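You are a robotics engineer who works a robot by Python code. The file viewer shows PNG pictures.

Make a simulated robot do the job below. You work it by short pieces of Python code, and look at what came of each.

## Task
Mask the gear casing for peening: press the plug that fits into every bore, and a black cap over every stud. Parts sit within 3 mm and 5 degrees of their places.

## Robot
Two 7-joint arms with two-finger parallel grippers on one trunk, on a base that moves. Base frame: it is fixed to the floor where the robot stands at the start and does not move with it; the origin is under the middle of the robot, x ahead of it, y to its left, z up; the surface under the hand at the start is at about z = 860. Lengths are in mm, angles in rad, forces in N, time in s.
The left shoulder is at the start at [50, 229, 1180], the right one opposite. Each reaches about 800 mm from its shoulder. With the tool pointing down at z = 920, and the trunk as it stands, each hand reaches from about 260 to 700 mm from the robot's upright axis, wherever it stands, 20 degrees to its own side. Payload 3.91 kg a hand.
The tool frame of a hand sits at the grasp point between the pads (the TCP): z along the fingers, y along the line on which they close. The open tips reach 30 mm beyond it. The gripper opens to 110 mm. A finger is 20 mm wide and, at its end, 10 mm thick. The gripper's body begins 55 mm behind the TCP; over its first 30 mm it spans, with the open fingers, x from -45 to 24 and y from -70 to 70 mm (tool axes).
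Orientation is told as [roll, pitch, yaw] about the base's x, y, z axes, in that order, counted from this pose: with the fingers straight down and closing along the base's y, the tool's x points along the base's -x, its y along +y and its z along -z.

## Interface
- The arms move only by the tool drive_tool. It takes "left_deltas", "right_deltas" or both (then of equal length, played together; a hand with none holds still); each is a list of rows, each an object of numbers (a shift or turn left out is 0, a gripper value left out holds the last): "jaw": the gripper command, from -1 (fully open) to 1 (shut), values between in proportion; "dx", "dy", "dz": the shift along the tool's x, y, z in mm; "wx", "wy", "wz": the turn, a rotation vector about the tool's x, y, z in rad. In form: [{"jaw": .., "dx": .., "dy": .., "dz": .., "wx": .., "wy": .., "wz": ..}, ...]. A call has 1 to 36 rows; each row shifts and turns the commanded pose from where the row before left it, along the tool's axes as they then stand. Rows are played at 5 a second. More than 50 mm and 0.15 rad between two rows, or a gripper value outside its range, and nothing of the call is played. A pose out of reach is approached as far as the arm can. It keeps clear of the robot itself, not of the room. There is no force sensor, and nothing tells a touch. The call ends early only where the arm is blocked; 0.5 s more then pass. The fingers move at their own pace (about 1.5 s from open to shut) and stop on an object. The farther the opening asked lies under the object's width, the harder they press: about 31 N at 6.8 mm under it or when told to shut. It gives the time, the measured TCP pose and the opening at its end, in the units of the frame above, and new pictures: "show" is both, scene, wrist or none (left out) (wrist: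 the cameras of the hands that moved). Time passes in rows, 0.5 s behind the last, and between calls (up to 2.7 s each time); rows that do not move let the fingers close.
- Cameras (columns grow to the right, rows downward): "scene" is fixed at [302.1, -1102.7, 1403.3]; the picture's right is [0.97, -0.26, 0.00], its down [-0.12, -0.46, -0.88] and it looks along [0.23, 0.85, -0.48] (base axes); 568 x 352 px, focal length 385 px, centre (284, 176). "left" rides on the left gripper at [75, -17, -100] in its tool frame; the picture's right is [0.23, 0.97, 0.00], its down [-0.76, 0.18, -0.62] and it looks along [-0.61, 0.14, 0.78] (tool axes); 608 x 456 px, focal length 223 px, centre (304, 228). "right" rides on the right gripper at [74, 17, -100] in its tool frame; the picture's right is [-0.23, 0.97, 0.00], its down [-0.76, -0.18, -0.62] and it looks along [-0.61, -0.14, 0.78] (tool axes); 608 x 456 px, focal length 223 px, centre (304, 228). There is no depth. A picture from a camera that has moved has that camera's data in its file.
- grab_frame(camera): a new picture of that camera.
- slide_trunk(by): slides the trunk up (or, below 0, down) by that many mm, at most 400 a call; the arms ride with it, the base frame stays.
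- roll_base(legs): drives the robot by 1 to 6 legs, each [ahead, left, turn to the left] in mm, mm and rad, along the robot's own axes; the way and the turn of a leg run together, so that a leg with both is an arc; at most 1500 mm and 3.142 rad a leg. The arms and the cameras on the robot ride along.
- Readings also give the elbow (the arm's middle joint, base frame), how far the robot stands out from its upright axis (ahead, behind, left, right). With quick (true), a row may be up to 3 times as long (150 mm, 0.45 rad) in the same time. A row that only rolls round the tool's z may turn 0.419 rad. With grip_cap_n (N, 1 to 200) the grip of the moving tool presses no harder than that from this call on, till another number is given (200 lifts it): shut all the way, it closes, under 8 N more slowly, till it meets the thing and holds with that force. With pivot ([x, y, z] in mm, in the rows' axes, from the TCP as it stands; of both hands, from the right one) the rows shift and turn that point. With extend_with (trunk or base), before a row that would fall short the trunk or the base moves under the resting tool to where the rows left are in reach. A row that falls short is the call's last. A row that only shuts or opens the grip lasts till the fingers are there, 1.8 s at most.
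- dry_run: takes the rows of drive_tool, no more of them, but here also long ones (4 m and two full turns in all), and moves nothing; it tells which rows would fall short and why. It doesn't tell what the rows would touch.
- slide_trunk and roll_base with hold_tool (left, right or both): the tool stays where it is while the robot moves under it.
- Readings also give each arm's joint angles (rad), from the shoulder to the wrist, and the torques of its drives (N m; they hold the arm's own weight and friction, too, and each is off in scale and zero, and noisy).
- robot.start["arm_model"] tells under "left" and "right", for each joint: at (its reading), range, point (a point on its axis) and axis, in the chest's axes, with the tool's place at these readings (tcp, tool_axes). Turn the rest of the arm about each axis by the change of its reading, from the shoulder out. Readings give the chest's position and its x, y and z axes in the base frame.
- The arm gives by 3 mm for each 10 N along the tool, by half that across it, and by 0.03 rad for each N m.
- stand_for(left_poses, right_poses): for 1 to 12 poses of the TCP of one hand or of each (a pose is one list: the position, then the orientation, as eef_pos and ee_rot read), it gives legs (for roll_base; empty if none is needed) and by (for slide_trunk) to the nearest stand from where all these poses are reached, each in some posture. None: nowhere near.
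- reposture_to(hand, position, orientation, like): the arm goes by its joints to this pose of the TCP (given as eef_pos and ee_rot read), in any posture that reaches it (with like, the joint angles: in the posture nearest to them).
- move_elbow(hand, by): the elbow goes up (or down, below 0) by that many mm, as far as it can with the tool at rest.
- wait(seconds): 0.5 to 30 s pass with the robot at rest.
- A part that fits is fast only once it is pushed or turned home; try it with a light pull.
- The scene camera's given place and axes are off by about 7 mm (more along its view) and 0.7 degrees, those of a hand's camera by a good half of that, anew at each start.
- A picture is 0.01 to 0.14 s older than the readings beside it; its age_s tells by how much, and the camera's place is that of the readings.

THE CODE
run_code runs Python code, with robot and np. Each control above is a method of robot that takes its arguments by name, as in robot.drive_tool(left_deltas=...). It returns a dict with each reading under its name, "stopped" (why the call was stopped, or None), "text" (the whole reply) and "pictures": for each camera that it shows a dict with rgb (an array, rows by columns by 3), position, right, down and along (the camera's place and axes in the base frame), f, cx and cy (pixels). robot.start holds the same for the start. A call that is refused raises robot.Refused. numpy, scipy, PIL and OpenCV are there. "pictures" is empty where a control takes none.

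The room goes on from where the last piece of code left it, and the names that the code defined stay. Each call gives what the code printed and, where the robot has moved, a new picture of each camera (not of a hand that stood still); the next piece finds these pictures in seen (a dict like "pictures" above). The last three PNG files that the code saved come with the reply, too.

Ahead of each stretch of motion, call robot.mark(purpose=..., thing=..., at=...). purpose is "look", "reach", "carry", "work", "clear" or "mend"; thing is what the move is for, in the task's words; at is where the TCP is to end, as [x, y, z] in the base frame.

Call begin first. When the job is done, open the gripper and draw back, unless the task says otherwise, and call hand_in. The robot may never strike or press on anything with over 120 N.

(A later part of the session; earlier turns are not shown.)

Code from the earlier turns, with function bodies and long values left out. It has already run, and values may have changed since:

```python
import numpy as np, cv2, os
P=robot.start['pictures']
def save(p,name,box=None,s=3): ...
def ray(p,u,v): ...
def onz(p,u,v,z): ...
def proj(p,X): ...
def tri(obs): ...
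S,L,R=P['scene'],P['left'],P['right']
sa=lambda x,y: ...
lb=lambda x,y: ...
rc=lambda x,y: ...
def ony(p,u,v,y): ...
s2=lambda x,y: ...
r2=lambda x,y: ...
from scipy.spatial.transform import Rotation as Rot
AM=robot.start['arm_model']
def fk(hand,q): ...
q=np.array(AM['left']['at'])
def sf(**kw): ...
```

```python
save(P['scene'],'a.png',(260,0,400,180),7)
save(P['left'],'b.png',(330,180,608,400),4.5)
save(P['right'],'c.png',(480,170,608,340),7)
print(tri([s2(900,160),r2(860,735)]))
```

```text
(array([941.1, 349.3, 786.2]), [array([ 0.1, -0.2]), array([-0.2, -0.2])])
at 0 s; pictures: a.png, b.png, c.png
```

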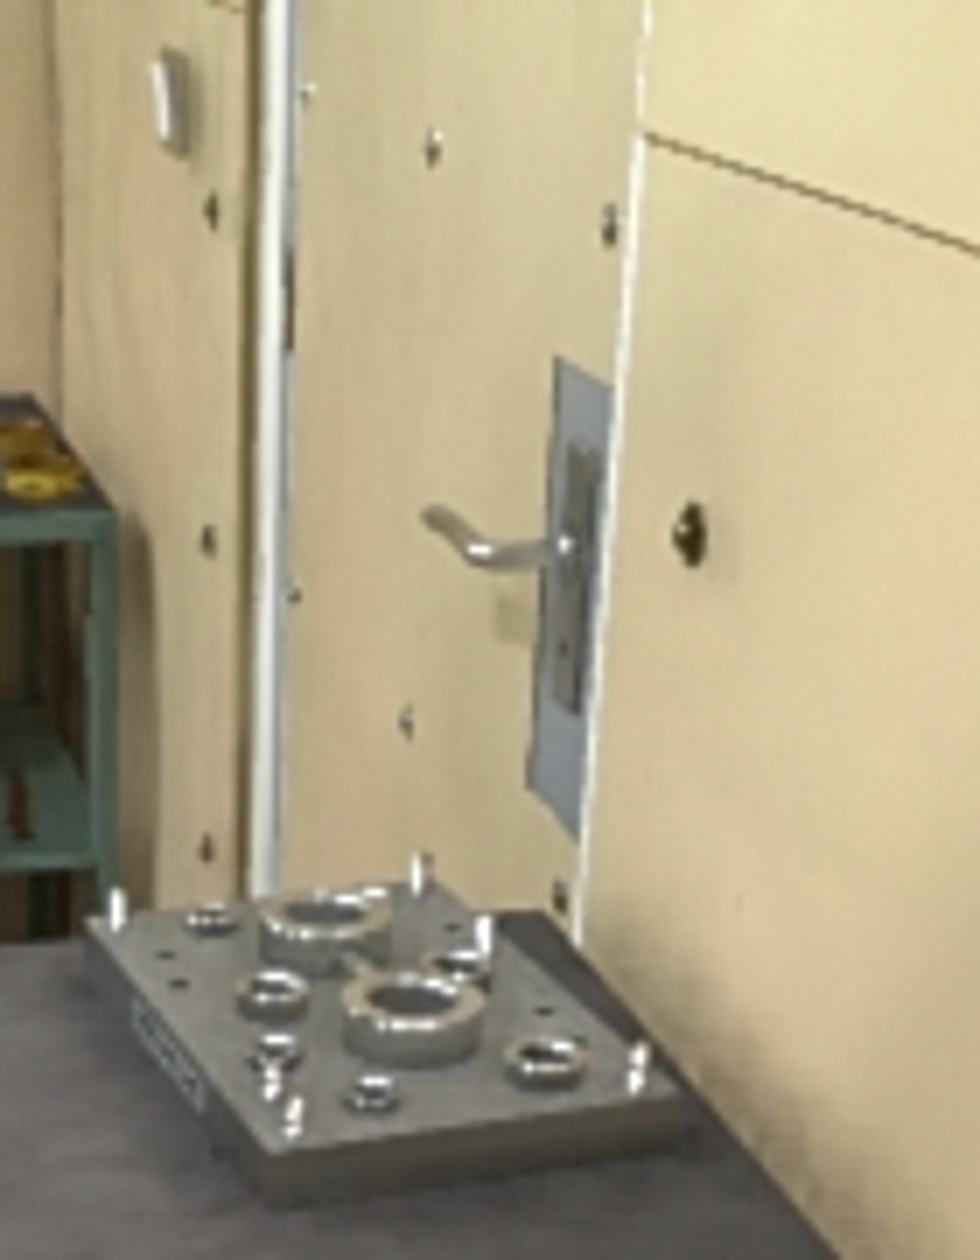

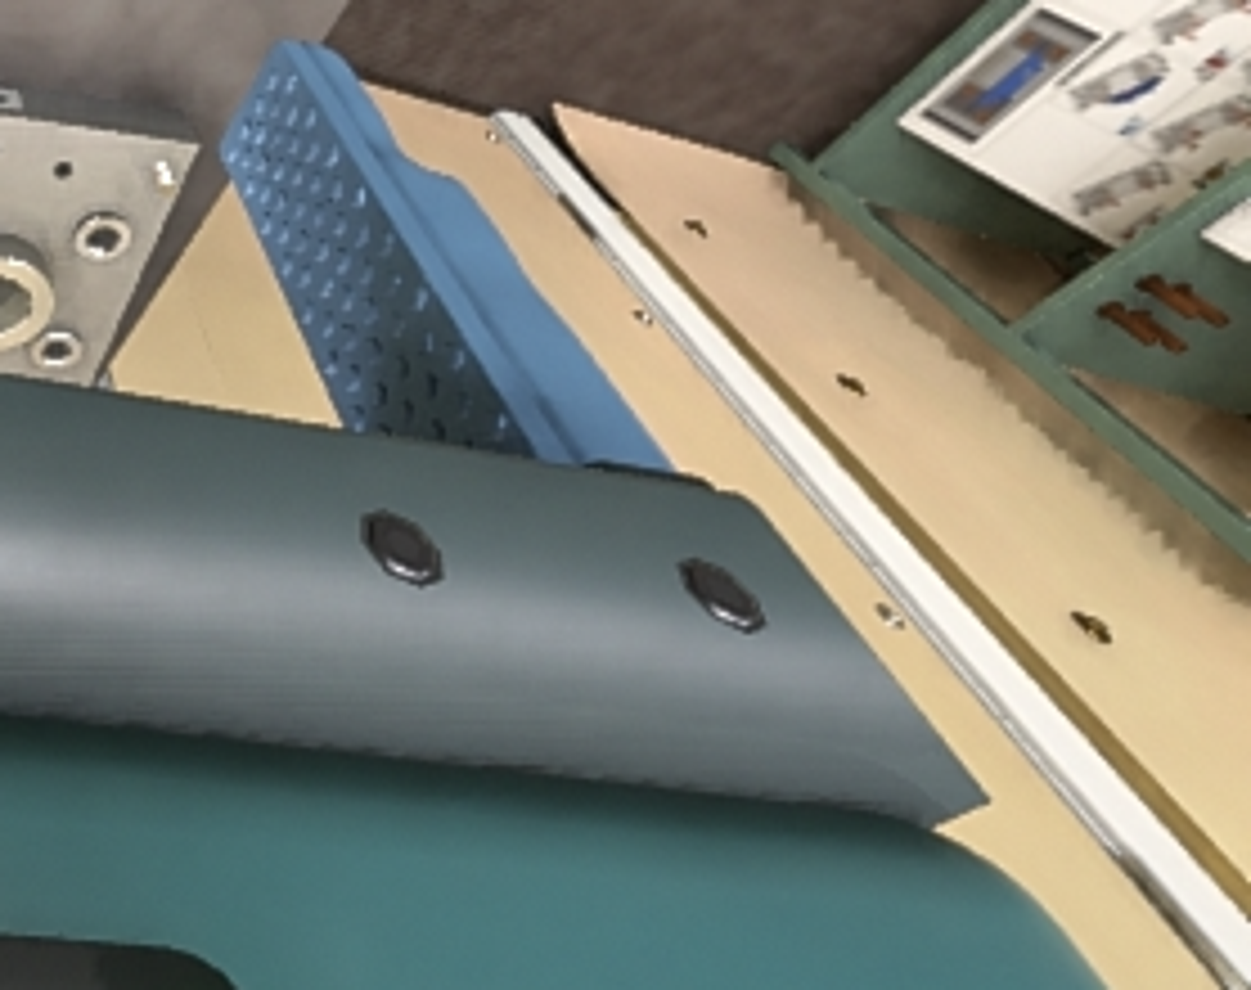

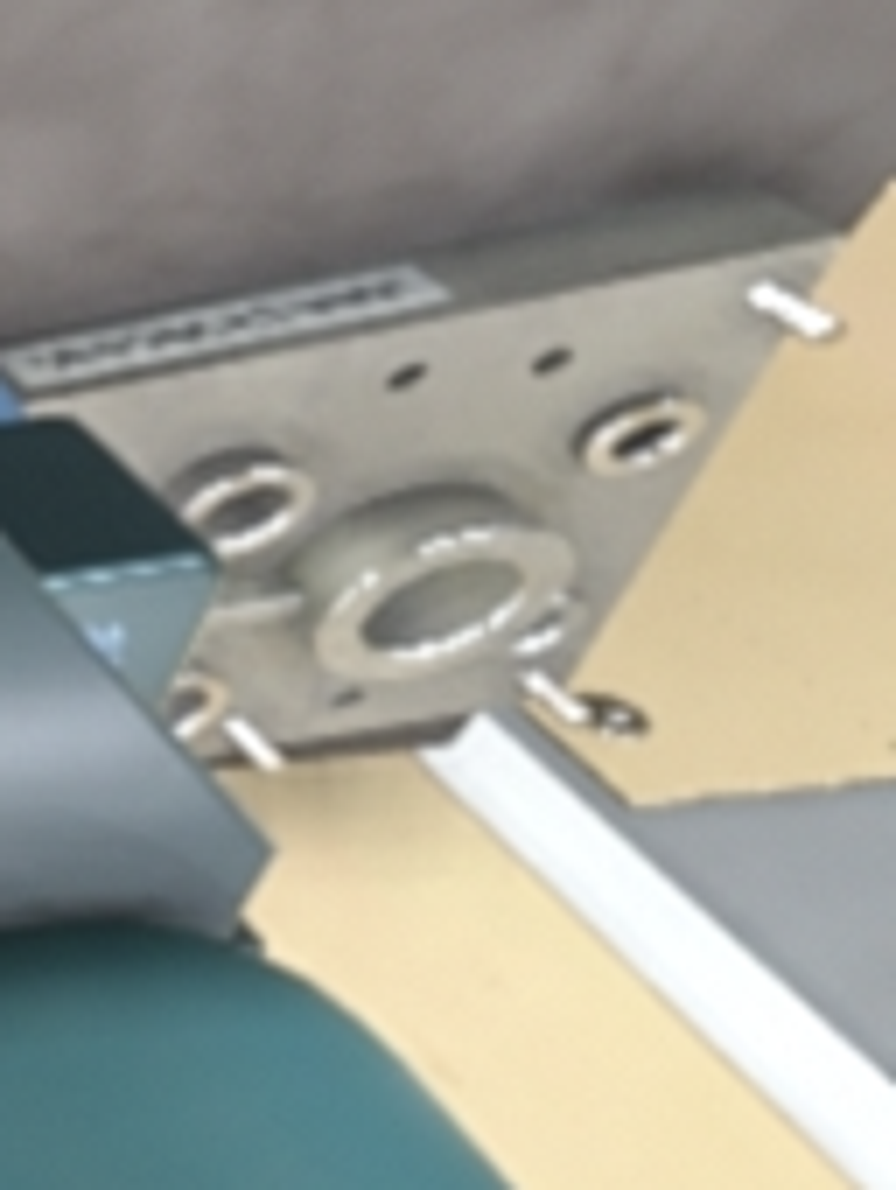

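```python
def plane(p,a,b):
    o,d1=ray(p,*a);_,d2=ray(p,*b);n=np.cross(d1,d2);n/=np.linalg.norm(n);return n,n@o
n1,c1=plane(S,(260+648/7,0),(260+578/7,945/7)); n2,c2=plane(R,(480+425/7,170+752/7),(480+835/7,170+1190/7))
print(n1,n2)
for z in(900,1100): print(np.linalg.solve([n1,n2,[0,0,1]],[c1,c2,z]))
l3=lambda x,y:(L,330+x/4.5,180+y/4.5); s3=lambda x,y:(S,260+x/7,y/7)
print(onz(*l3(555,103),0),onz(*l3(780,170),0),onz(*l3(370,83),0),onz(*l3(495,118),0))
print(tri([l3(1090,627),s3(208,850)]),tri([l3(1090,627),s3(208,540)]))
print('wall floor R', [onz(R,u,v,0).round() for u,v in[(0,318),(110,215)]])
from scipy.optimize import least_squares
R0=np.diag([-1.,1,-1])
def Rt(yaw=0,tilt=0,roll=0): # tilt>0: tips lean toward tool's -x (outwards)
    return Rot.from_euler('xyz',[roll,-tilt,yaw]).as_matrix()@R0
print(Rt(0,0.3)[:,2])
rng=np.array(AM['left']['range'])
def ik(X,Rw,stand,q0,hand='left',zc=1180,elb=None):
    Rb=Rot.from_euler('z',stand[2]).as_matrix()
    Xl=Rb.T@(np.array(X,float)-[stand[0],stand[1],zc]);Rl=Rb.T@Rw
    def f(q):
        t,Rq,pts=fk(hand,q)
        r=list(t-Xl)+list(200*Rot.from_matrix(Rq@Rl.T).as_rotvec())+list(0.3*(q-q0))
        if elb is not None: r.append(0.02*(pts[3][2]-elb))
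        return r
    s=least_squares(f,np.clip(q0,rng[:,0]+.06,rng[:,1]-.06),bounds=(rng[:,0]+.05,rng[:,1]-.05))
    return s.x,np.linalg.norm(s.fun[:6]),fk(hand,s.x)[2][3]
qa=np.array(AM['left']['at']);qb=qa.copy();qb[4]+=np.pi;qb[5]*=-1;qb[6]+=np.pi
T=dict(cap1=(363,-717),g3=(612,-708),cap5=(399,-367),red=(467,-382),blue=(626,-416),S1=(612,-104),S3=(600,155),S4=(786,-100),S6=(780,158))
np.set_printoptions(precision=2,suppress=True,linewidth=160)
stand=(40,-230,np.radians(-75))
for nm,q0 in(('A',qa),('B',qb)):
  for k,xy in T.items():
    yaw=np.radians(-50 if xy[1]<-300 else 0)
    q,e,el=ik(list(xy)+[915],Rt(yaw,np.radians(15)),stand,q0,elb=40)
    print(nm,k,q,round(e,1),el.round())
```

```text
[-0.91256819  0.40890612 -0.00388492] [ 0.62217037 -0.78110031 -0.05278575]
[902.22780454 231.8416841  900.        ]
[ 891.48651387  209.77017394 1100.        ]
[ 902.16194477 1126.1424706     0.        ] [ 930.37540734 1552.5022092     0.        ] [934.23077291 836.30817953   0.        ] [ 946.63591648 1054.15012461    0.        ]
(array([ 901.8, 1088.6,  705.6]), [array([-40.6, -30. ]), array([ -3.2, -23.8])]) (array([ 998.4, 1362.6,  755.8]), [array([0.1, 0.2]), array([-0. ,  0.1])])
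wall floor R [array([ 1646., -3926.,     0.]), array([  786., -1809.,     0.])]
[ 0.29552021  0.         -0.95533649]
A cap1 [ 1.75  0.52 -2.1   1.51 -1.66  1.1  -1.67] 0.0 [324. 369.  39.]
A g3 [ 1.78  0.72 -2.35  1.02 -1.24  0.92 -2.49] 0.0 [289. 424.  37.]
A cap5 [ 1.89  1.61 -2.32  2.46 -1.99  1.3  -1.78] 59.4 [ 58. 539. -12.]
A red [ 1.05  1.8  -1.49  2.46 -2.06  1.12 -1.9 ] 16.5 [  7. 536.  26.]
A blue [ 0.91  1.8  -1.3   1.99 -1.78  0.97 -2.4 ] 0.0 [ 12. 535.  36.]
A S1 [ 0.84  2.52 -1.88  2.17 -1.77  0.48 -2.04] 0.1 [-132.  426.  156.]
A S3 [ 0.8   2.46 -2.52  1.52 -2.81 -0.48 -1.23] 2.6 [-128.  434.  151.]
A S4 [ 1.31  2.21 -1.82  1.44 -1.49  0.91 -2.59] 0.0 [-115.  490.   39.]
A S6 [ 1.52  2.44 -1.94  1.1  -1.57  0.89 -2.95] 57.5 [-175.  443.    5.]
B cap1 [ 1.75  0.52 -2.1   1.51  1.48 -1.1   1.47] 0.0 [324. 369.  39.]
B g3 [ 1.78  0.72 -2.35  1.02  1.91 -0.92  0.65] 0.0 [289. 424.  37.]
B cap5 [ 1.89  1.61 -2.32  2.46  1.16 -1.3   1.36] 59.3 [ 58. 539. -12.]
B red [ 1.04  1.8  -1.49  2.46  1.09 -1.12  1.24] 16.4 [  8. 536.  27.]
B blue [ 0.91  1.8  -1.3   1.99  1.36 -0.97  0.74] 0.0 [ 12. 535.  36.]
B S1 [ 0.84  2.52 -1.88  2.17  1.37 -0.48  1.1 ] 0.1 [-132.  426.  156.]
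B S3 [ 0.87  2.52 -2.47  1.51  0.09  0.48  2.09] 0.0 [-146.  421.  146.]
B S4 [ 1.31  2.21 -1.82  1.44  1.65 -0.91  0.55] 0.0 [-115.  489.   39.]
B S6 [ 1.37  2.13 -2.51  0.55  2.81 -0.97 -0.64] 0.0 [-104.  498.   15.]
at 0 s; pictures: none, as the robot has not moved
```

```python
def pose_of(r,hand='left'):
    return np.array(r[hand+'_eef_pos'],float),Rot.from_euler('xyz',r[hand+'_ee_rot']).as_matrix()@R0
def row(p0,Ra,p1,Rb,jaw=None):
    d=Ra.T@(p1-p0);w=Rot.from_matrix(Ra.T@Rb).as_rotvec()
    r=dict(dx=float(d[0]),dy=float(d[1]),dz=float(d[2]),wx=float(w[0]),wy=float(w[1]),wz=float(w[2]))
    if jaw is not None:r['jaw']=float(jaw)
    return r
def dry_stand(stand,wps):
    Rb=Rot.from_euler('z',stand[2]).as_matrix()
    p,Ra=pose_of(robot.start);rows=[]
    for X,yaw in wps:
        Xl=Rb.T@(np.array(X,float)-[stand[0],stand[1],0]);Rl=Rb.T@Rt(np.radians(yaw))
        rows.append(row(p,Ra,Xl,Rl));p,Ra=Xl,Rl
    return robot.dry_run(left_deltas=rows)['text']
st1=(35,-290,np.radians(-70))
print(dry_stand(st1,[((363,-717,990),-50),((363,-717,905),-50),((363,-717,990),-50),((600,-400,1000),-10),((612,-104,990),10),((612,-104,915),10),((600,155,990),30),((600,155,915),30),((600,155,990),30),((612,-708,990),-40),((612,-708,905),-40),((612,-708,990),-40),((738,36,990),30),((738,36,915),30)]))
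st2=(47,-75,np.radians(-70))
print(dry_stand(st2,[((378,-545,990),-50),((378,-545,905),-50),((378,-545,990),-50),((600,-300,1000),-10),((786,-100,990),0),((786,-100,915),0),((780,158,990),3),((780,158,915),3),((780,158,990),3),((630,-458,990),-30),((630,-458,905),-30),((630,-458,990),-30),((399,-367,990),-30),((399,-367,905),-30),((399,-367,990),-30),((725,144,990),10),((725,144,915),10)]))
```

```text
left hand would fall short: row 5, 6, 7, 8, 9, 10 (row 5: joint 2 at its end (1 is at the shoulder); short by 20.0 mm and 0.017 rad; another posture of the arm reaches the last pose; with extend_with the robot looks for a place from which the rows are in reach)
every row is in reach
at 0 s; pictures: scene
```

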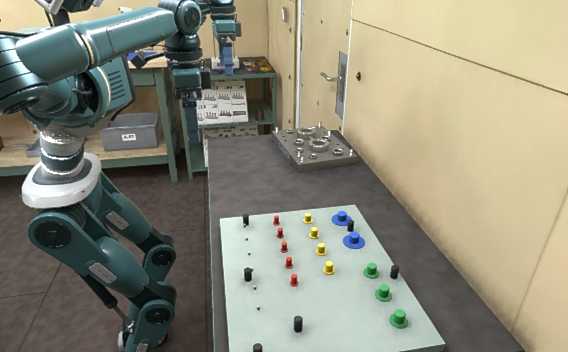

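```python
def mkstand(hd,shy,clear=28):
    h=np.radians(hd);Rb=Rot.from_euler('z',h).as_matrix()[:2,:2]
    kn=Rb@[195,190];sh=Rb@[50,229]
    y=shy-sh[1];x=332+0.055*(y+kn[1])-clear-kn[0]
    return (x,y,h),x+sh[0]
for hd in(-50,-55,-60,-65):
  for shy in(-230,-260):
    st,sx=mkstand(hd,shy)
    out=[]
    for pick,place,yw in[((363,-717),(612,-104),20),((438,-680),(615,-66),20),((650,-615),(600,155),30),((612,-708),(640,30),30),((615,-650),(740,-78),20),((617,-590),(738,36),25)]:
        t=dry_stand(st,[(pick+(990,),-40),(pick+(905,),-40),(pick+(990,),-40),((650,-350,1000),-10),(place+(990,),yw),(place+(915,),yw)])
        out.append('ok' if 'every' in t else t[28:110])
    print(hd,shy,np.round(st[:2]),round(sx),out)
```

```text
-50 -230 [  13. -339.] 221 ['ok', 'ok', 'ok', 'row 1, 2, 3 (row 1: the arm is stretched; short by 11.0 mm and 0.0 rad; another po', 'ok', 'ok']
-50 -260 [  11. -369.] 219 ['ok', 'ok', 'ok', 'ok', 'ok', 'ok']
-55 -230 [  16. -320.] 232 ['ok', 'ok', 'ok', 'row 2 (row 2: the arm is stretched; short by 32.0 mm and 0.0 rad; another posture ', 'ok', 'ok']
-55 -260 [  14. -350.] 231 ['ok', 'ok', 'ok', 'ok', 'ok', 'ok']
-60 -230 [  21. -301.] 245 ['ok', 'ok', 'ok', 'ok', 'ok', 'ok']
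-60 -260 [  20. -331.] 243 ['ok', 'ok', 'ok', 'ok', 'ok', 'ok']
-65 -230 [  29. -281.] 257 ['ok', 'ok', 'row 6 (row 6: joint 2, 7 at its end (1 is at the shoulder); short by 13.0 mm and 0', 'ok', 'ok', 'ok']
-65 -260 [  27. -311.] 256 ['ok', 'ok', 'ok', 'ok', 'ok', 'ok']
at 0 s; pictures: scene
```

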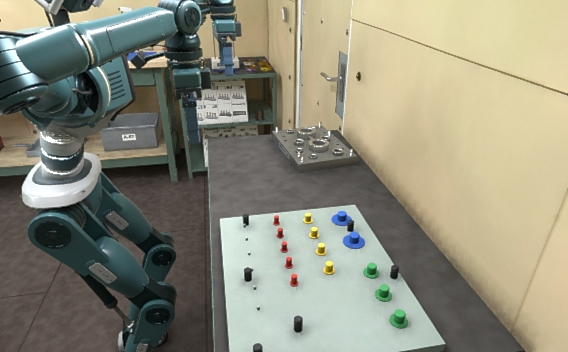

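```python
robot.mark(purpose='reach',thing='black cap',at=[365,-715,905])
r=robot.roll_base(legs=[[0,0,-1.047],[299,-152,0]])
print(r['text'])
```

```text
time_s: 5.1
left_eef_pos: [207.0, -700.5, 1189.9]
left_ee_rot: [0.001, 0.0, -1.034]
left_finger_gap: 109.9
left_joint angles: [1.892, 0.126, -1.332, 1.421, -1.283, 1.883, -1.763]
left_joint torques: [8.6, 1.88, 4.3, -0.41, 0.05, -0.02, 0.03]
left_elbow: [404.9, -497.4, 1283.5]
right_eef_pos: [-120.6, -766.9, 1141.4]
right_ee_rot: [0.0, -0.002, -1.034]
right_finger_gap: 110.2
right_joint angles: [-0.019, 1.881, 0.428, 2.182, -1.08, 1.707, -2.426]
right_joint torques: [4.63, 8.07, 4.5, -2.15, -0.05, 0.04, 0.04]
right_elbow: [-395.7, -655.4, 1281.9]
trunk travel left (down, up): [-400.0, 103.0]
robot x, y, heading: [18.0, -328.6, -1.034]
stands out: [461.0, 295.0, 311.0, 593.0]
chest position: [17.4, -330.0, 1180.1]
chest axes: [[0.5116, -0.8593, -0.0004], [0.8593, 0.5116, 0.0002], [0.0001, -0.0004, 1.0]]
at 5 s; pictures: scene, right, left
```

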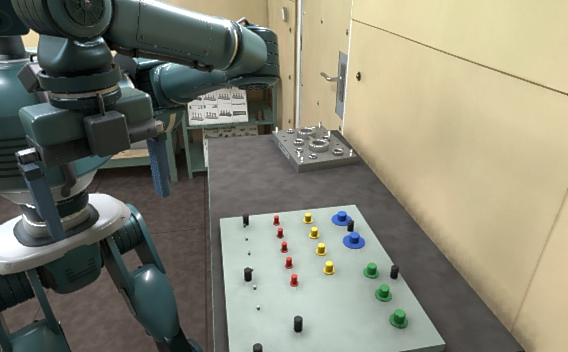

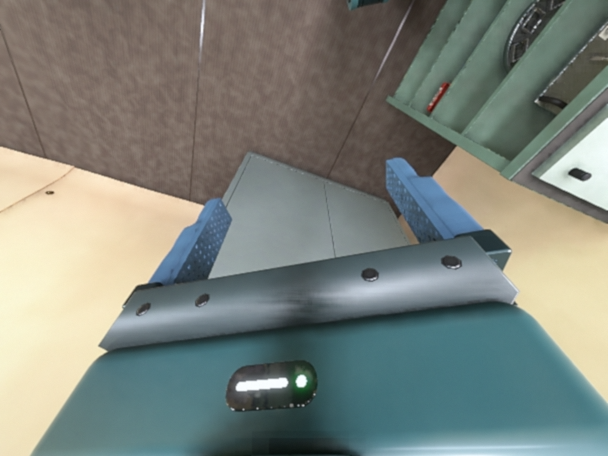

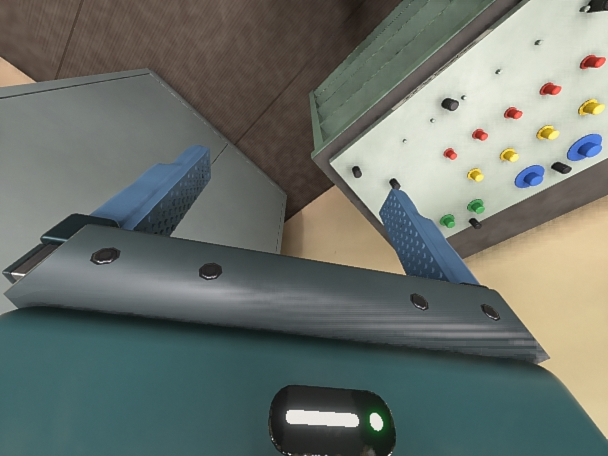

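```python
V=[]  # views of the left camera
def addview(pic,rd,tag=''):
    p,Rw=pose_of(rd)
    V.append(dict(rgb=pic['rgb'].copy(),p=p,R=Rw,gap=rd['left_finger_gap'],tag=tag,pic=pic,q=rd['left_joint angles']));return len(V)-1
addview(P['left'],robot.start,'start'); addview(seen['left'],r,'stand1')
for v in V:
    pc=v['pic'];print(v['R'].T@(pc['position']-v['p']),(v['R'].T@np.array([pc['right'],pc['down'],pc['along']]).T).round(4).tolist())
g=robot.grab_frame(camera='left');print(g.keys(),g['pictures'].keys())
save(V[1],'a.png',(150,135,230,215),13)
save(V[1],'b.png',(365,175,445,255),13)
save(V[1],'c.png',(300,0,608,250),4)
```

```text
[ 72.88 -18.67 -99.97] [[0.2288, -0.761, -0.6071], [0.9735, 0.1793, 0.1423], [0.0005, -0.6235, 0.7818]]
[ 73.78 -17.9  -99.02] [[0.2271, -0.7616, -0.607], [0.9739, 0.1783, 0.1407], [0.0011, -0.623, 0.7821]]
dict_keys(['stopped', 'text', 'taken', 'pictures']) dict_keys(['left'])
at 5 s; pictures: a.png, b.png, c.png
```

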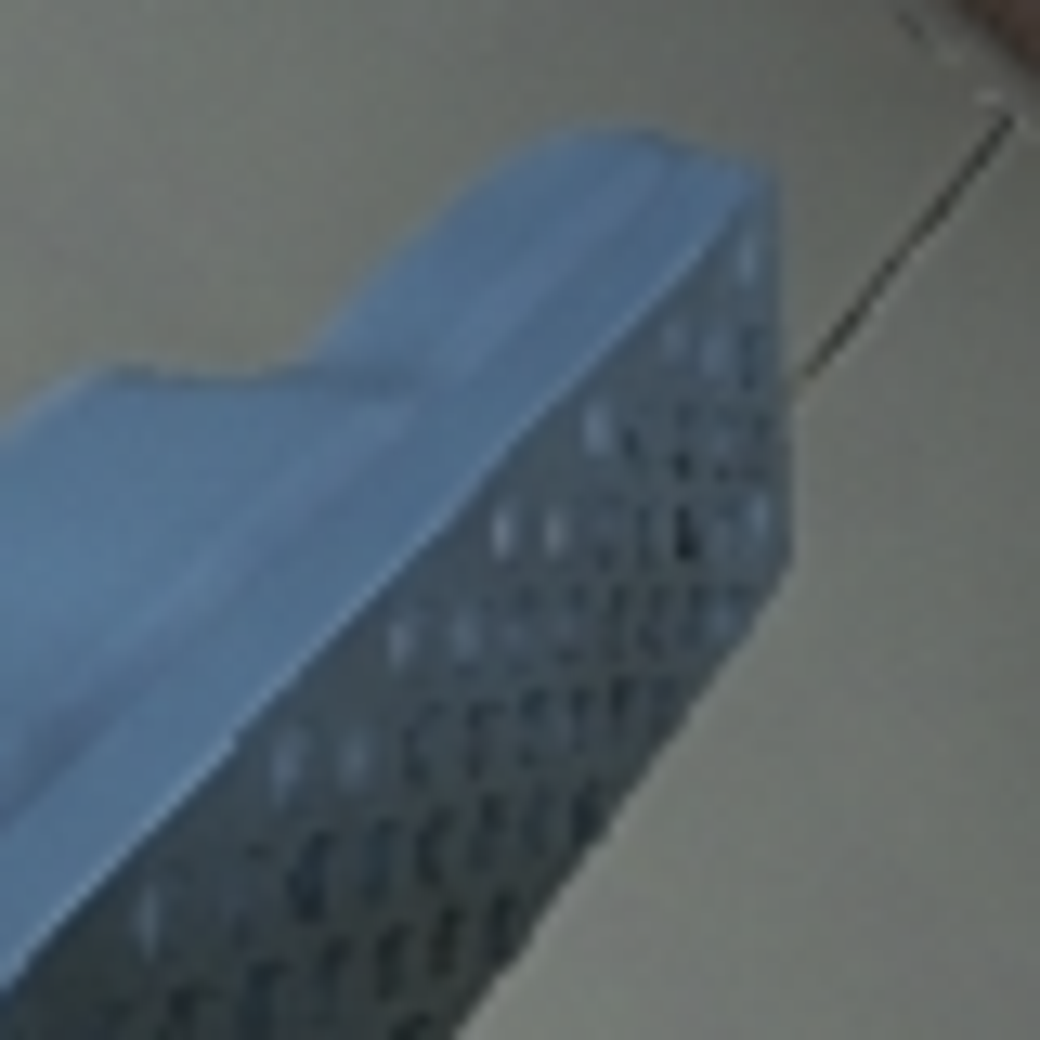

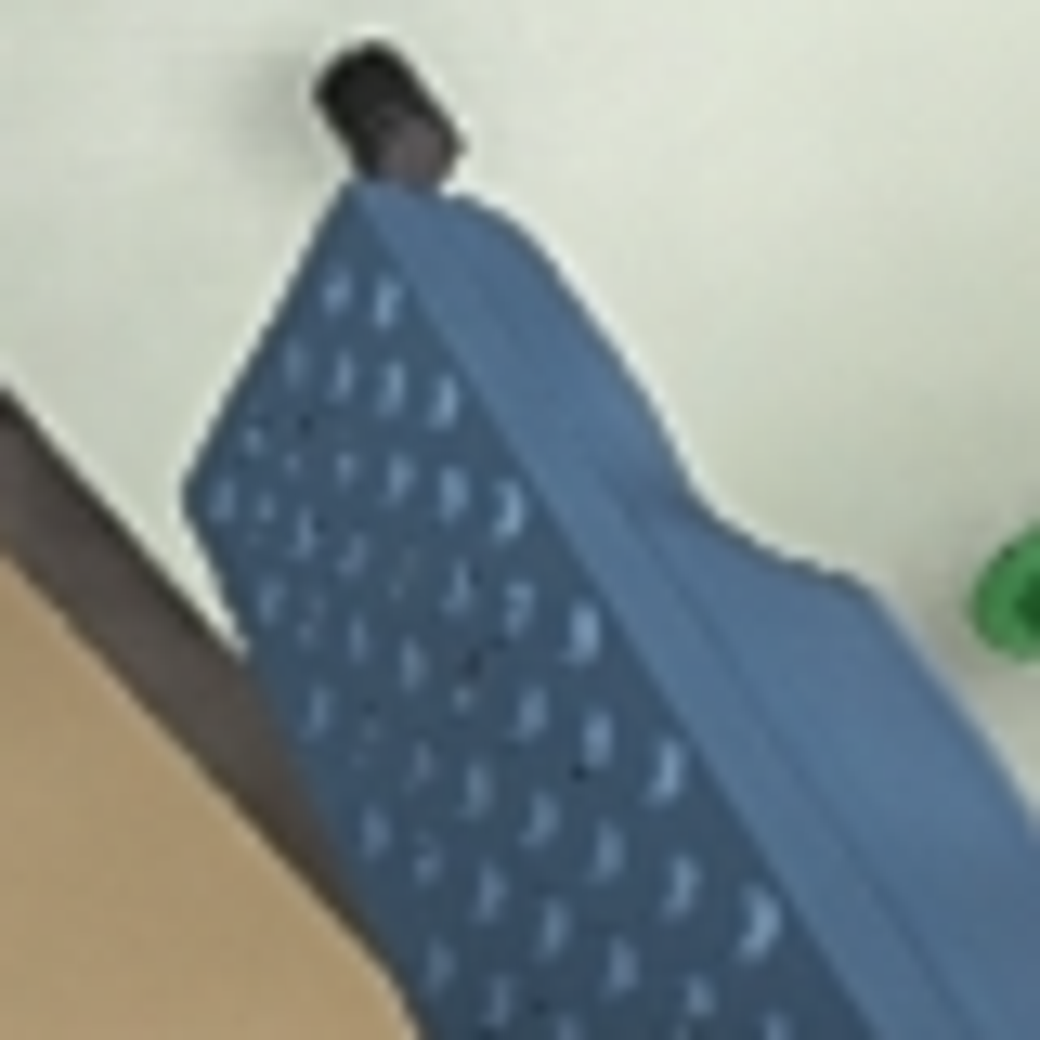

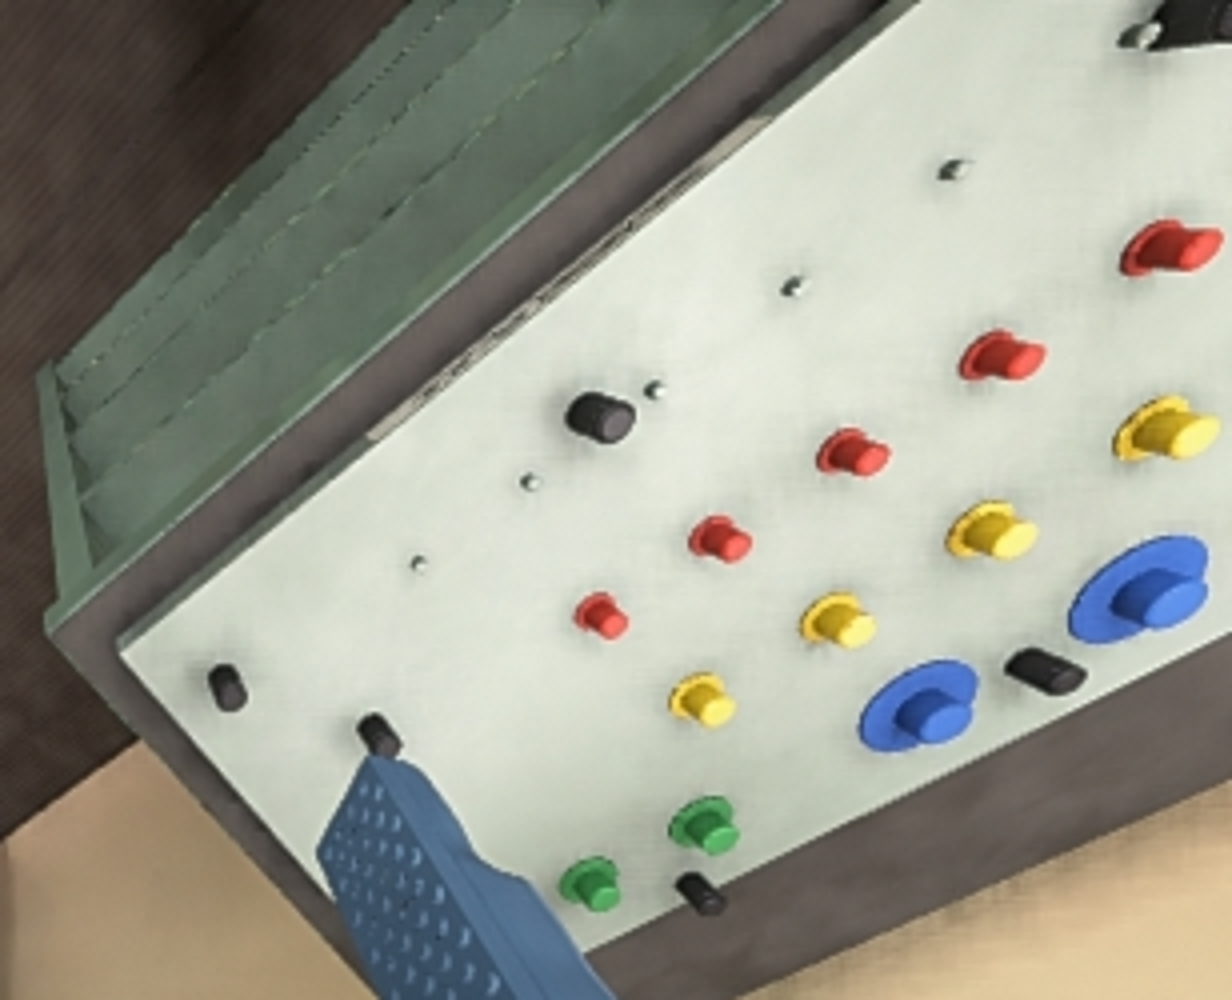

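```python
F=223.;C0=np.array([304.,228.])
Rc0=Rot.from_matrix(np.array([[0.228,-0.7613,-0.607],[0.9737,0.1788,0.1415],[0.0,-0.6237,0.7817]])).as_matrix()
tc0=np.array([74.,-17.5,-100.])
def pcam(Xc): return C0+F*Xc[...,:2]/Xc[...,2:3]
fc3=np.array([[10,-55,30],[-10,-55,30],[10,55,30],[-10,55,30.]])
fc2=np.array([[209.4,148.2],[211,178.8],[392.1,189],[379,213.2]])
print(pcam((fc3-tc0)@Rc0)-fc2)
def f(x):
    Rc=Rc0@Rot.from_rotvec(x[3:6]).as_matrix()
    return np.r_[(pcam((fc3-tc0-x[:3])@Rc)-fc2).ravel()/0.4,x[:3]/3,x[3:]/0.006]
s=least_squares(f,np.zeros(6));print(s.x[:3],s.x[3:]*57.3,s.fun[:8]*.4)
v1=V[1]['pic'];l4=lambda x,y:(v1,300+x/4,y/4)
print('green2 top',tri([l4(603,898),sa(828,797)]),'green1',tri([l4(722,840),sa(773,698)]))
print('cap',tri([l4(230,697),sa(260,1060),rc(177,373)]),tri([l4(614,424),sa(215,717),rc(585,313)]))
print('blue1',tri([l4(1176,599),(L,417/5,867/5)]),'yel',tri([l4(1193,437),(L,176/5,607/5)]),'red',tri([l4(1200,252),(L,115/5,350/5)]))

CMD={}
CMD['p'],CMD['R']=pose_of(r);CMD['jaw']=-1.
def jaw_for(gap): return 1-2*gap/110.
def path_rows(wps,vmax=46.,wmax=0.13,blend=35.,start=None,vend=None):
    """wps: list of (pos,R,jaw or None). Rounded corners, eased ends."""
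    p,Ra,j=start or (CMD['p'],CMD['R'],CMD['jaw'])
    K=[(np.array(p,float),Ra,j)]
    for w in wps: K.append((np.array(w[0],float),w[1] if w[1] is not None else K[-1][1],w[2] if len(w)>2 and w[2] is not None else K[-1][2]))
    vec=np.array([np.r_[k[0],Rot.from_matrix(k[1]@Ra.T).as_rotvec()*vmax/wmax,k[2]] for k in K])
    ln=lambda d:np.maximum(np.linalg.norm(d[...,:3],axis=-1),np.linalg.norm(d[...,3:6],axis=-1))
    pts=[vec[0]]
    for i in range(1,len(vec)-1):
        a,b,c=vec[i-1:i+2];b_=blend[i-1] if hasattr(blend,'__len__') else blend
        la,lc=ln(b-a),ln(c-b)
        s0=b+(a-b)*min(b_/max(la,1e-6),.5);s1=b+(c-b)*min(b_/max(lc,1e-6),.5)
        for t in np.linspace(0,1,12): pts.append((1-t)**2*s0+2*t*(1-t)*b+t*t*s1)
    pts.append(vec[-1]);pts=np.array(pts)
    sL=np.r_[0,np.cumsum(ln(np.diff(pts,axis=0))+1e-9)];Ltot=sL[-1]
    for n in range(1,200):
        i=np.arange(n);prof=np.minimum(1,np.minimum((i+1)/3.,(n-i)/3.5))*vmax
        if prof.sum()>=Ltot:break
    ss=np.cumsum(prof)/prof.sum()*Ltot
    out=[];pp,Rp=K[0][0],Ra
    for s_ in ss:
        v=np.array([np.interp(s_,sL,pts[:,k]) for k in range(7)])
        Rn=Rot.from_rotvec(v[3:6]*wmax/vmax).as_matrix()@Ra
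        out.append(row(pp,Rp,v[:3],Rn,np.clip(v[6],-1,1)));pp,Rp=v[:3],Rn
    return out
LOG=[]
def play(rows,tag='',show='wrist',quiet=False,**kw):
    global last
    r=robot.drive_tool(left_deltas=rows,show=show,**kw)
    for w in rows:
        CMD['p']=CMD['p']+CMD['R']@np.array([w.get('dx',0),w.get('dy',0),w.get('dz',0)])
        CMD['R']=CMD['R']@Rot.from_rotvec([w.get('wx',0),w.get('wy',0),w.get('wz',0)]).as_matrix()
        if 'jaw' in w:CMD['jaw']=w['jaw']
    last=r;p,Rw=pose_of(r)
    i=None
    if 'left' in r['pictures']:
        i=addview(r['pictures']['left'],r,tag);V[i]['cp']=CMD['p'].copy();V[i]['cR']=CMD['R'].copy()
    LOG.append((tag,CMD['p'].copy(),{k:v for k,v in r.items() if k!='pictures'}))
    if not quiet: print(f"[{tag}] view {i} t={r['time_s']} n={len(rows)} stopped={r['stopped']} cmd",CMD['p'].round(1),'meas-cmd',(p-CMD['p']).round(1),'drot(mrad)',(1000*Rot.from_matrix(Rw@CMD['R'].T).as_rotvec()).round(),'gap',r['left_finger_gap'],'q',r['left_joint angles'],'chestz',r['chest position'][2])
    return i
def go(wps,tag='',show='wrist',check=True,cap=None,**kw):
    rows=path_rows(wps,**kw)
    if check:
        t=robot.dry_run(left_deltas=rows)['text']
        if 'every row' not in t: raise RuntimeError(t)
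    return play(rows,tag,show,**({'grip_cap_n':cap} if cap else {}))
Y=lambda d,t=0:Rt(np.radians(d),np.radians(t))
print(len(path_rows([((480,-650,1060),Y(-25),jaw_for(70))])))
```

```text
[[10.38 15.41]
 [ 8.82 13.16]
 [-5.2  10.32]
 [-4.52  9.09]]
[-10.04   3.82   6.29] [-0.44 -0.13 -0.14] [ 0.47 -0.63 -0.13  0.89  0.19 -0.71 -0.61  0.61]
green2 top (array([ 618.5, -638.1,  879.1]), [array([0., 0.]), array([-0., -0.])]) green1 (array([ 625.2, -575.4,  878.3]), [array([-0.5, -0.2]), array([ 0.2, -0.5])])
cap (array([ 360.4, -712.7,  896.2]), [array([0.4, 3.9]), array([-2.7, -0.2]), array([ 2.2, -1.9])]) (array([ 375.1, -539.4,  895.9]), [array([-2.7,  5.7]), array([-2.7, -1.2]), array([ 2.8, -1.1])])
blue1 (array([ 605.7, -398.1,  907.2]), [array([0.5, 0.8]), array([ 0.4, -0.7])]) yel (array([ 505.7, -404.3,  938.2]), [array([1.7, 3.4]), array([ 1.6, -3.4])]) red (array([ 441. , -393. ,  934.8]), [array([1.2, 3.7]), array([ 1.2, -3.7])])
9
at 5 s; pictures: none, as the robot has not moved
```

```python
def backplane(uv,y,tc,Rc):
    d=Rc@np.r_[(uv-C0)/F,1];return tc+d*(y-tc[1])/d[1]
for uv,X in zip(fc2,fc3):print(backplane(uv,X[1],tc0,Rc0))
save(seen['right'],'a.png',(180,185,260,265),13)
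save(seen['right'],'b.png',(370,145,450,225),13)
save(V[0],'c.png',(0,0,150,220),5)
```

```text
[ 25.71 -55.    12.45]
[  8.01 -55.    13.54]
[17.8  55.   30.43]
[-2.06 55.   30.49]
at 5 s; pictures: a.png, b.png, c.png
```

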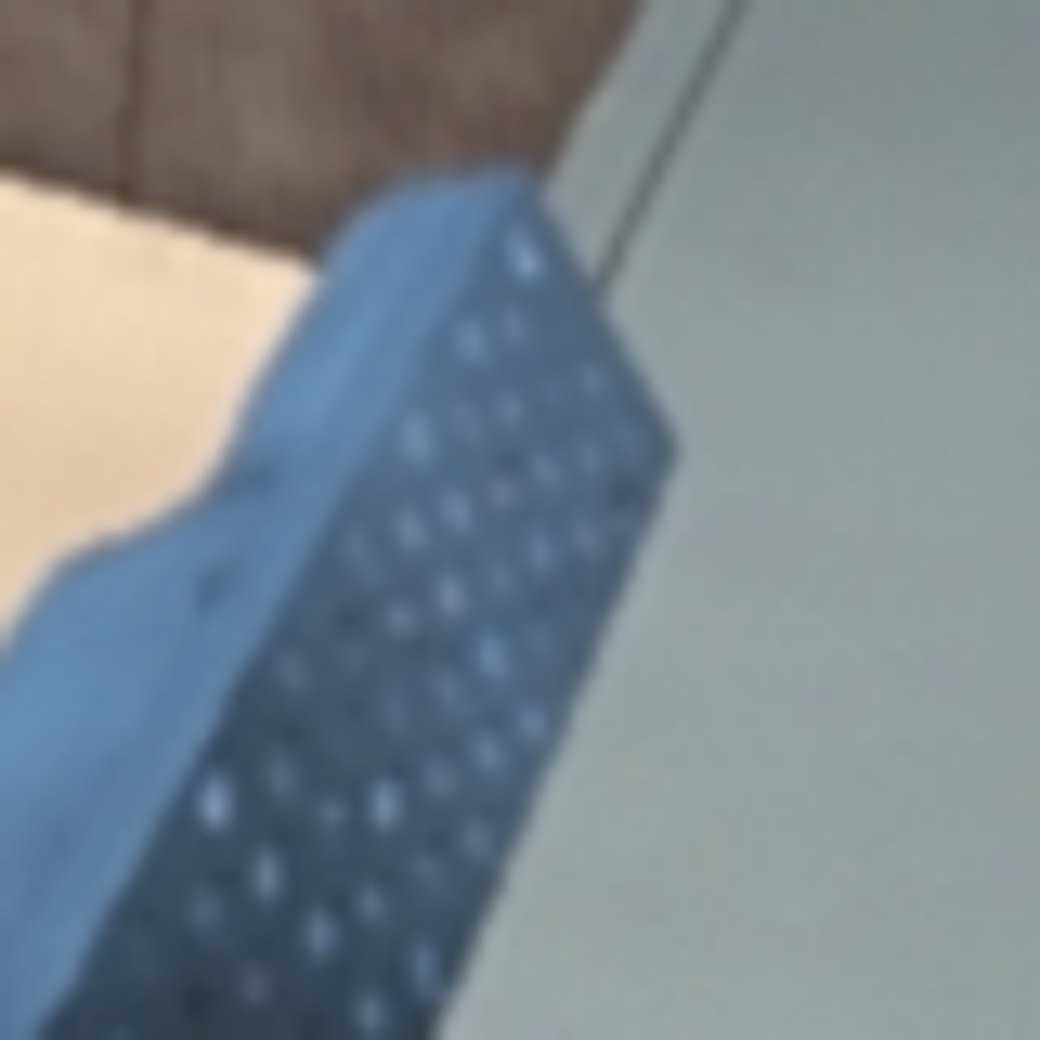

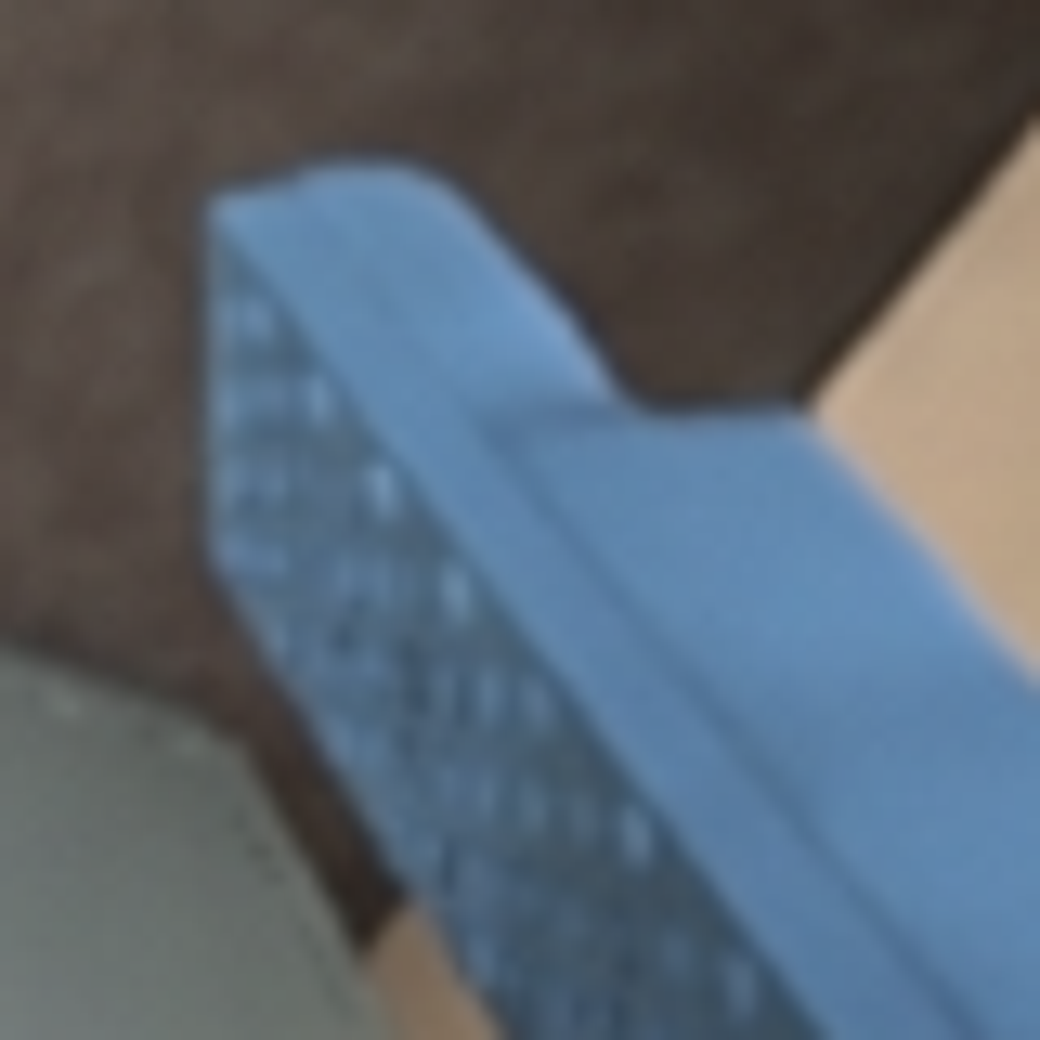

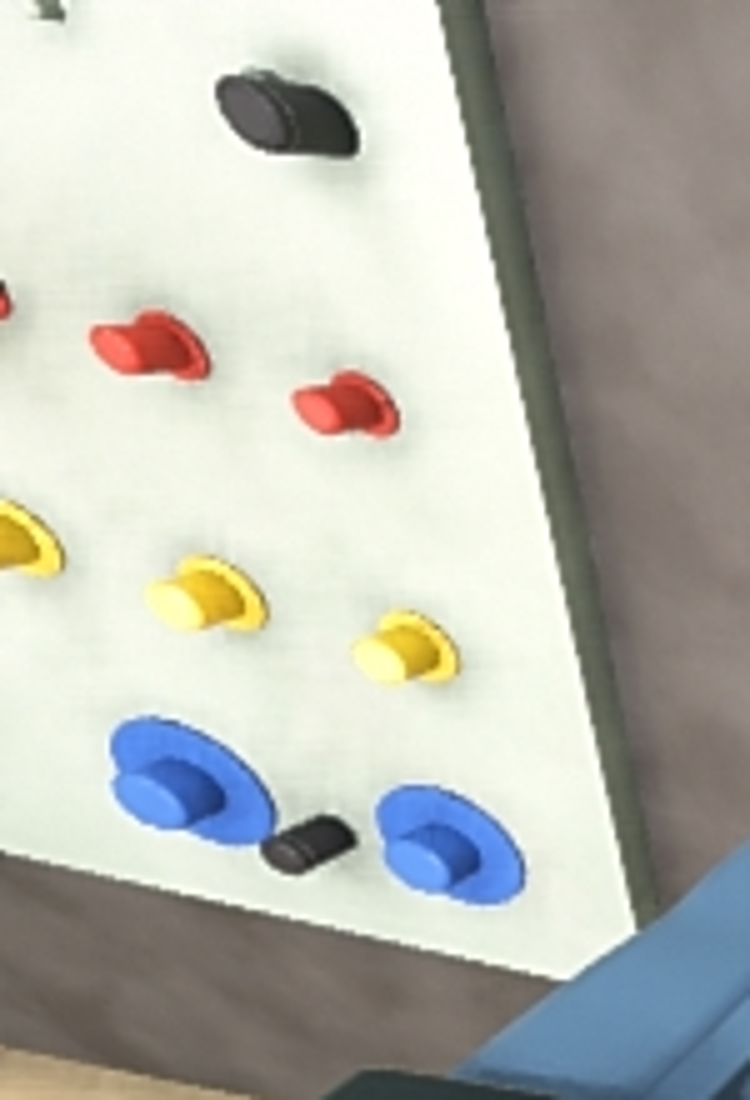

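```python
obs=[]
def A_(cam,f,d):
    for k,(x,y) in d.items(): obs.append((cam,k,np.array(f(x,y)[1:],float)))
A_('S',sa,dict(c5=(207,473),c3=(215,717),c2=(442,935),c1=(260,1060),c6=(680,501),c4=(878,706),r1=(344,479),r2=(361,536),r3=(380,597),r4=(401,666),r5=(424,745),y1=(486,469),y2=(515,534),y3=(547,607),y4=(582,689),b1=(640,463),b2=(695,560),g1=(774,698),g2=(830,797),g3=(901,910),t1=(90,490),t2=(698,427),t3=(1104,1051),k1=(447,247),k2=(326,99),B1=(535,152),B2=(479,96),S1t=(459,210)))
A_('R0',rc,dict(c5=(1057,277),c3=(585,313),c2=(378,492),c1=(177,373),r1=(1060,422),r2=(945,437),r3=(832,455),y1=(1077,548),y2=(955,566),y3=(838,582),y4=(725,597),t1=(1125,75),t4=(80,263)))
A_('R0',r2,dict(B2=(668,612),k2=(1125,193)))
A_('L0',lambda x,y:(0,x/5,y/5),dict(c5=(253,112),c6=(286,853),r1=(317,410),r2=(115,350),y1=(382,663),y2=(176,607),b1=(417,867),b2=(147,800)))
A_('L0',lb,dict(k1=(145,155),k2=(1082,297),B1=(413,498),B2=(756,542),S1t=(183,245)))
A_('L1',l4,dict(c1=(230,697),c3=(614,424),c6=(1066,679),c4=(709,903),r1=(1200,252),r2=(1025,361),r3=(872,459),r4=(737,546),r5=(614,625),y1=(1193,437),y2=(1013,541),y3=(855,630),y4=(716,711),b1=(1176,599),b2=(947,723),g1=(722,840),g2=(603,898),t4=(118,648)))
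names=sorted({o[1] for o in obs})
RcR0=np.array([[-0.228,-0.7613,-0.607],[0.9737,-0.1788,-0.1415],[0.0,-0.6237,0.7817]]);RcR0=Rot.from_matrix(RcR0).as_matrix();tcR0=np.array([74,17,-100.])
fcR=np.array([[220.8,198.2],[232.3,219.8],[386,160.8],[386.2,187.7]])
RS0=Rot.from_matrix(np.array([S['right'],S['down'],S['along']]).T).as_matrix()
pR,RR=pose_of(robot.start,'right')
def camposes(x):
    RL=Rc0@Rot.from_rotvec(x[3:6]).as_matrix();tL=tc0+x[:3]
    Rr=RcR0@Rot.from_rotvec(x[9:12]).as_matrix();tr=tcR0+x[6:9]
    c={'S':(S['position']+x[12:15],RS0@Rot.from_rotvec(x[15:18]).as_matrix(),385.1,np.array([284,176.])),'R0':(pR+RR@tr,RR@Rr,F,C0)}
    for i in(0,1):c['L%d'%i]=(V[i]['p']+V[i]['R']@tL,V[i]['R']@RL,F,C0)
    return c,(tL,RL),(tr,Rr)
X0=[]
c,_,_=camposes(np.zeros(18))
for n in names:
    cam,_,uv=[o for o in obs if o[1]==n][0];t,Rr,ff,cc=c[cam];d=Rr@np.r_[(uv-cc)/ff,1];X0.append(t+d*(890-t[2])/d[2])
def f(x):
    c,(tL,RL),(tr,Rr)=camposes(x);X=x[18:].reshape(-1,3);res=[]
    for cam,k,uv in obs:
        t,Rq,ff,cc=c[cam];d=(X[names.index(k)]-t)@Rq;res+=list((cc+ff*d[:2]/d[2]-uv)/0.5)
    res+=list((pcam((fc3-tL)@RL)-fc2).ravel()/0.7)+list((pcam((fc3-tr)@Rr)-fcR).ravel()/0.7)
    return np.r_[res,x[:3]/6,x[3:6]/.015,x[6:9]/6,x[9:12]/.015,x[12:15]/8,x[15:18]/.013]
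s=least_squares(f,np.r_[np.zeros(18),np.ravel(X0)],loss='soft_l1')
print(s.x[:3],s.x[3:6]*57.3,s.x[6:9],s.x[9:12]*57.3,s.x[12:15],s.x[15:18]*57.3)
PT=dict(zip(names,s.x[18:].reshape(-1,3)))
for k in names:print(k,PT[k].round(1),[ (o[0],(s.fun[2*i:2*i+2]*.5).round(1).tolist()) for i,o in enumerate(obs) if o[1]==k])
print(s.fun[2*len(obs):2*len(obs)+16]*.7)
CAMS,(tc,Rc),_=camposes(s.x)
```

```text
[-9.99  3.54  6.44] [-0.51 -0.05 -0.14] [-0.88  1.87 -1.88] [-0.1  -0.26  0.36] [-4.16 -3.44 -5.38] [ 0.65 -0.17 -0.38]
B1 [701.3 -18.  905.6] [('S', [0.2, -0.2]), ('L0', [0.0, -0.2])]
B2 [694.4  97.4 906.3] [('S', [-0.1, -0.3]), ('R0', [-0.2, -0.0]), ('L0', [0.2, 0.1])]
S1t [619.5 -98.3 905. ] [('S', [0.2, -0.1]), ('L0', [0.0, -0.1])]
b1 [ 625.3 -402.   894.6] [('S', [-0.3, 0.1]), ('L0', [0.2, -0.3]), ('L1', [0.2, 1.2])]
b2 [ 619.3 -487.2  895.2] [('S', [-0.1, -0.2]), ('L0', [0.0, 0.1]), ('L1', [-0.2, 0.0])]
c1 [ 360.7 -716.   899.7] [('S', [-0.1, 0.1]), ('R0', [0.0, 0.0]), ('L1', [0.1, 0.1])]
c2 [ 435.2 -679.   898. ] [('S', [-0.2, 0.1]), ('R0', [0.1, 0.3])]
c3 [ 376.  -543.9  898. ] [('S', [0.2, 0.0]), ('R0', [-0.1, 0.2]), ('L1', [-0.1, -0.3])]
c4 [ 650.1 -607.8  898.2] [('S', [-0.1, 0.3]), ('L1', [0.2, 0.2])]
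c5 [ 402.6 -361.4  898.6] [('S', [-0.2, 0.1]), ('R0', [0.2, -0.7]), ('L0', [-0.3, 0.5])]
c6 [ 629.2 -444.6  898.2] [('S', [-0.3, 0.2]), ('L0', [-0.0, 0.3]), ('L1', [0.0, 0.0])]
g1 [ 613.  -586.9  894.8] [('S', [0.2, -0.4]), ('L1', [-0.3, -0.2])]
g2 [ 608.1 -647.   894.1] [('S', [0.1, -0.1]), ('L1', [-0.1, -0.1])]
g3 [ 583.1 -736.3  931.4] [('S', [-0.0, 0.0])]
k1 [ 605.3 -114.2  885.5] [('S', [-0.3, 0.2]), ('L0', [-0.0, 0.2])]
k2 [590.2 172.7 883.7] [('S', [0.0, 0.0]), ('R0', [0.1, -0.1]), ('L0', [-0.1, 0.1])]
r1 [ 472.2 -377.2  893.9] [('S', [0.1, 0.1]), ('R0', [-0.0, 0.0]), ('L0', [-0.1, 0.2]), ('L1', [-0.1, -0.3])]
r2 [ 468.6 -427.   893.6] [('S', [0.0, -0.1]), ('R0', [0.1, 0.1]), ('L0', [0.1, -0.2]), ('L1', [-0.0, 0.1])]
r3 [ 464.9 -477.2  894.4] [('S', [-0.1, -0.1]), ('R0', [0.1, -0.2]), ('L1', [0.0, 0.2])]
r4 [ 461.9 -526.3  893.7] [('S', [0.0, -0.0]), ('L1', [-0.0, -0.0])]
r5 [ 458.2 -576.9  893.7] [('S', [0.1, -0.2]), ('L1', [-0.2, -0.1])]
t1 [ 345.4 -323.   872.7] [('S', [0.0, -0.0]), ('R0', [-0.0, -0.0])]
t2 [ 610.7 -493.1  975.2] [('S', [-0.0, 0.0])]
t3 [ 661.7 -760.5  864.6] [('S', [-0.0, -0.0])]
t4 [ 316.2 -742.2  874.2] [('R0', [-0.0, -0.7]), ('L1', [0.3, 0.5])]
y1 [ 546.7 -386.7  893.4] [('S', [0.3, 0.3]), ('R0', [-0.0, 0.8]), ('L0', [0.1, -0.5]), ('L1', [0.1, -0.1])]
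y2 [ 542.8 -445.1  893.8] [('S', [0.2, 0.1]), ('R0', [0.2, 0.3]), ('L0', [-0.0, -0.3]), ('L1', [-0.0, -0.1])]
y3 [ 538.3 -503.1  893.9] [('S', [-0.1, -0.0]), ('R0', [0.1, -0.0]), ('L1', [-0.0, 0.1])]
y4 [ 534.5 -560.9  894. ] [('S', [0.2, -0.1]), ('R0', [-0.1, -0.0]), ('L1', [-0.0, -0.2])]
[ 0.47 -0.68 -0.15  0.87  0.28 -0.68 -0.56  0.62 -0.4  -0.84  0.68  0.42 -0.22 -0.32 -0.04  1.16]
at 5 s; pictures: none, as the robot has not moved
```

```python
robot.mark(purpose='reach',thing='green plug',at=[603.5,-707,909])
i=go([((603.5,-707,955),Y(-30),jaw_for(38))],'hover g3')
save(V[i],'a.png',(200,60,440,260),5)
```

```text
[hover g3] view 2 t=8.5 n=13 stopped=None cmd [ 603.5 -707.   955. ] meas-cmd [-1.8 -1.3  0.5] drot(mrad) [1. 0. 5.] gap 37.8 q [1.541, 0.513, -1.649, 0.761, -1.52, 1.491, -2.381] chestz 1179.7
at 9 s; pictures: scene, left, a.png
```

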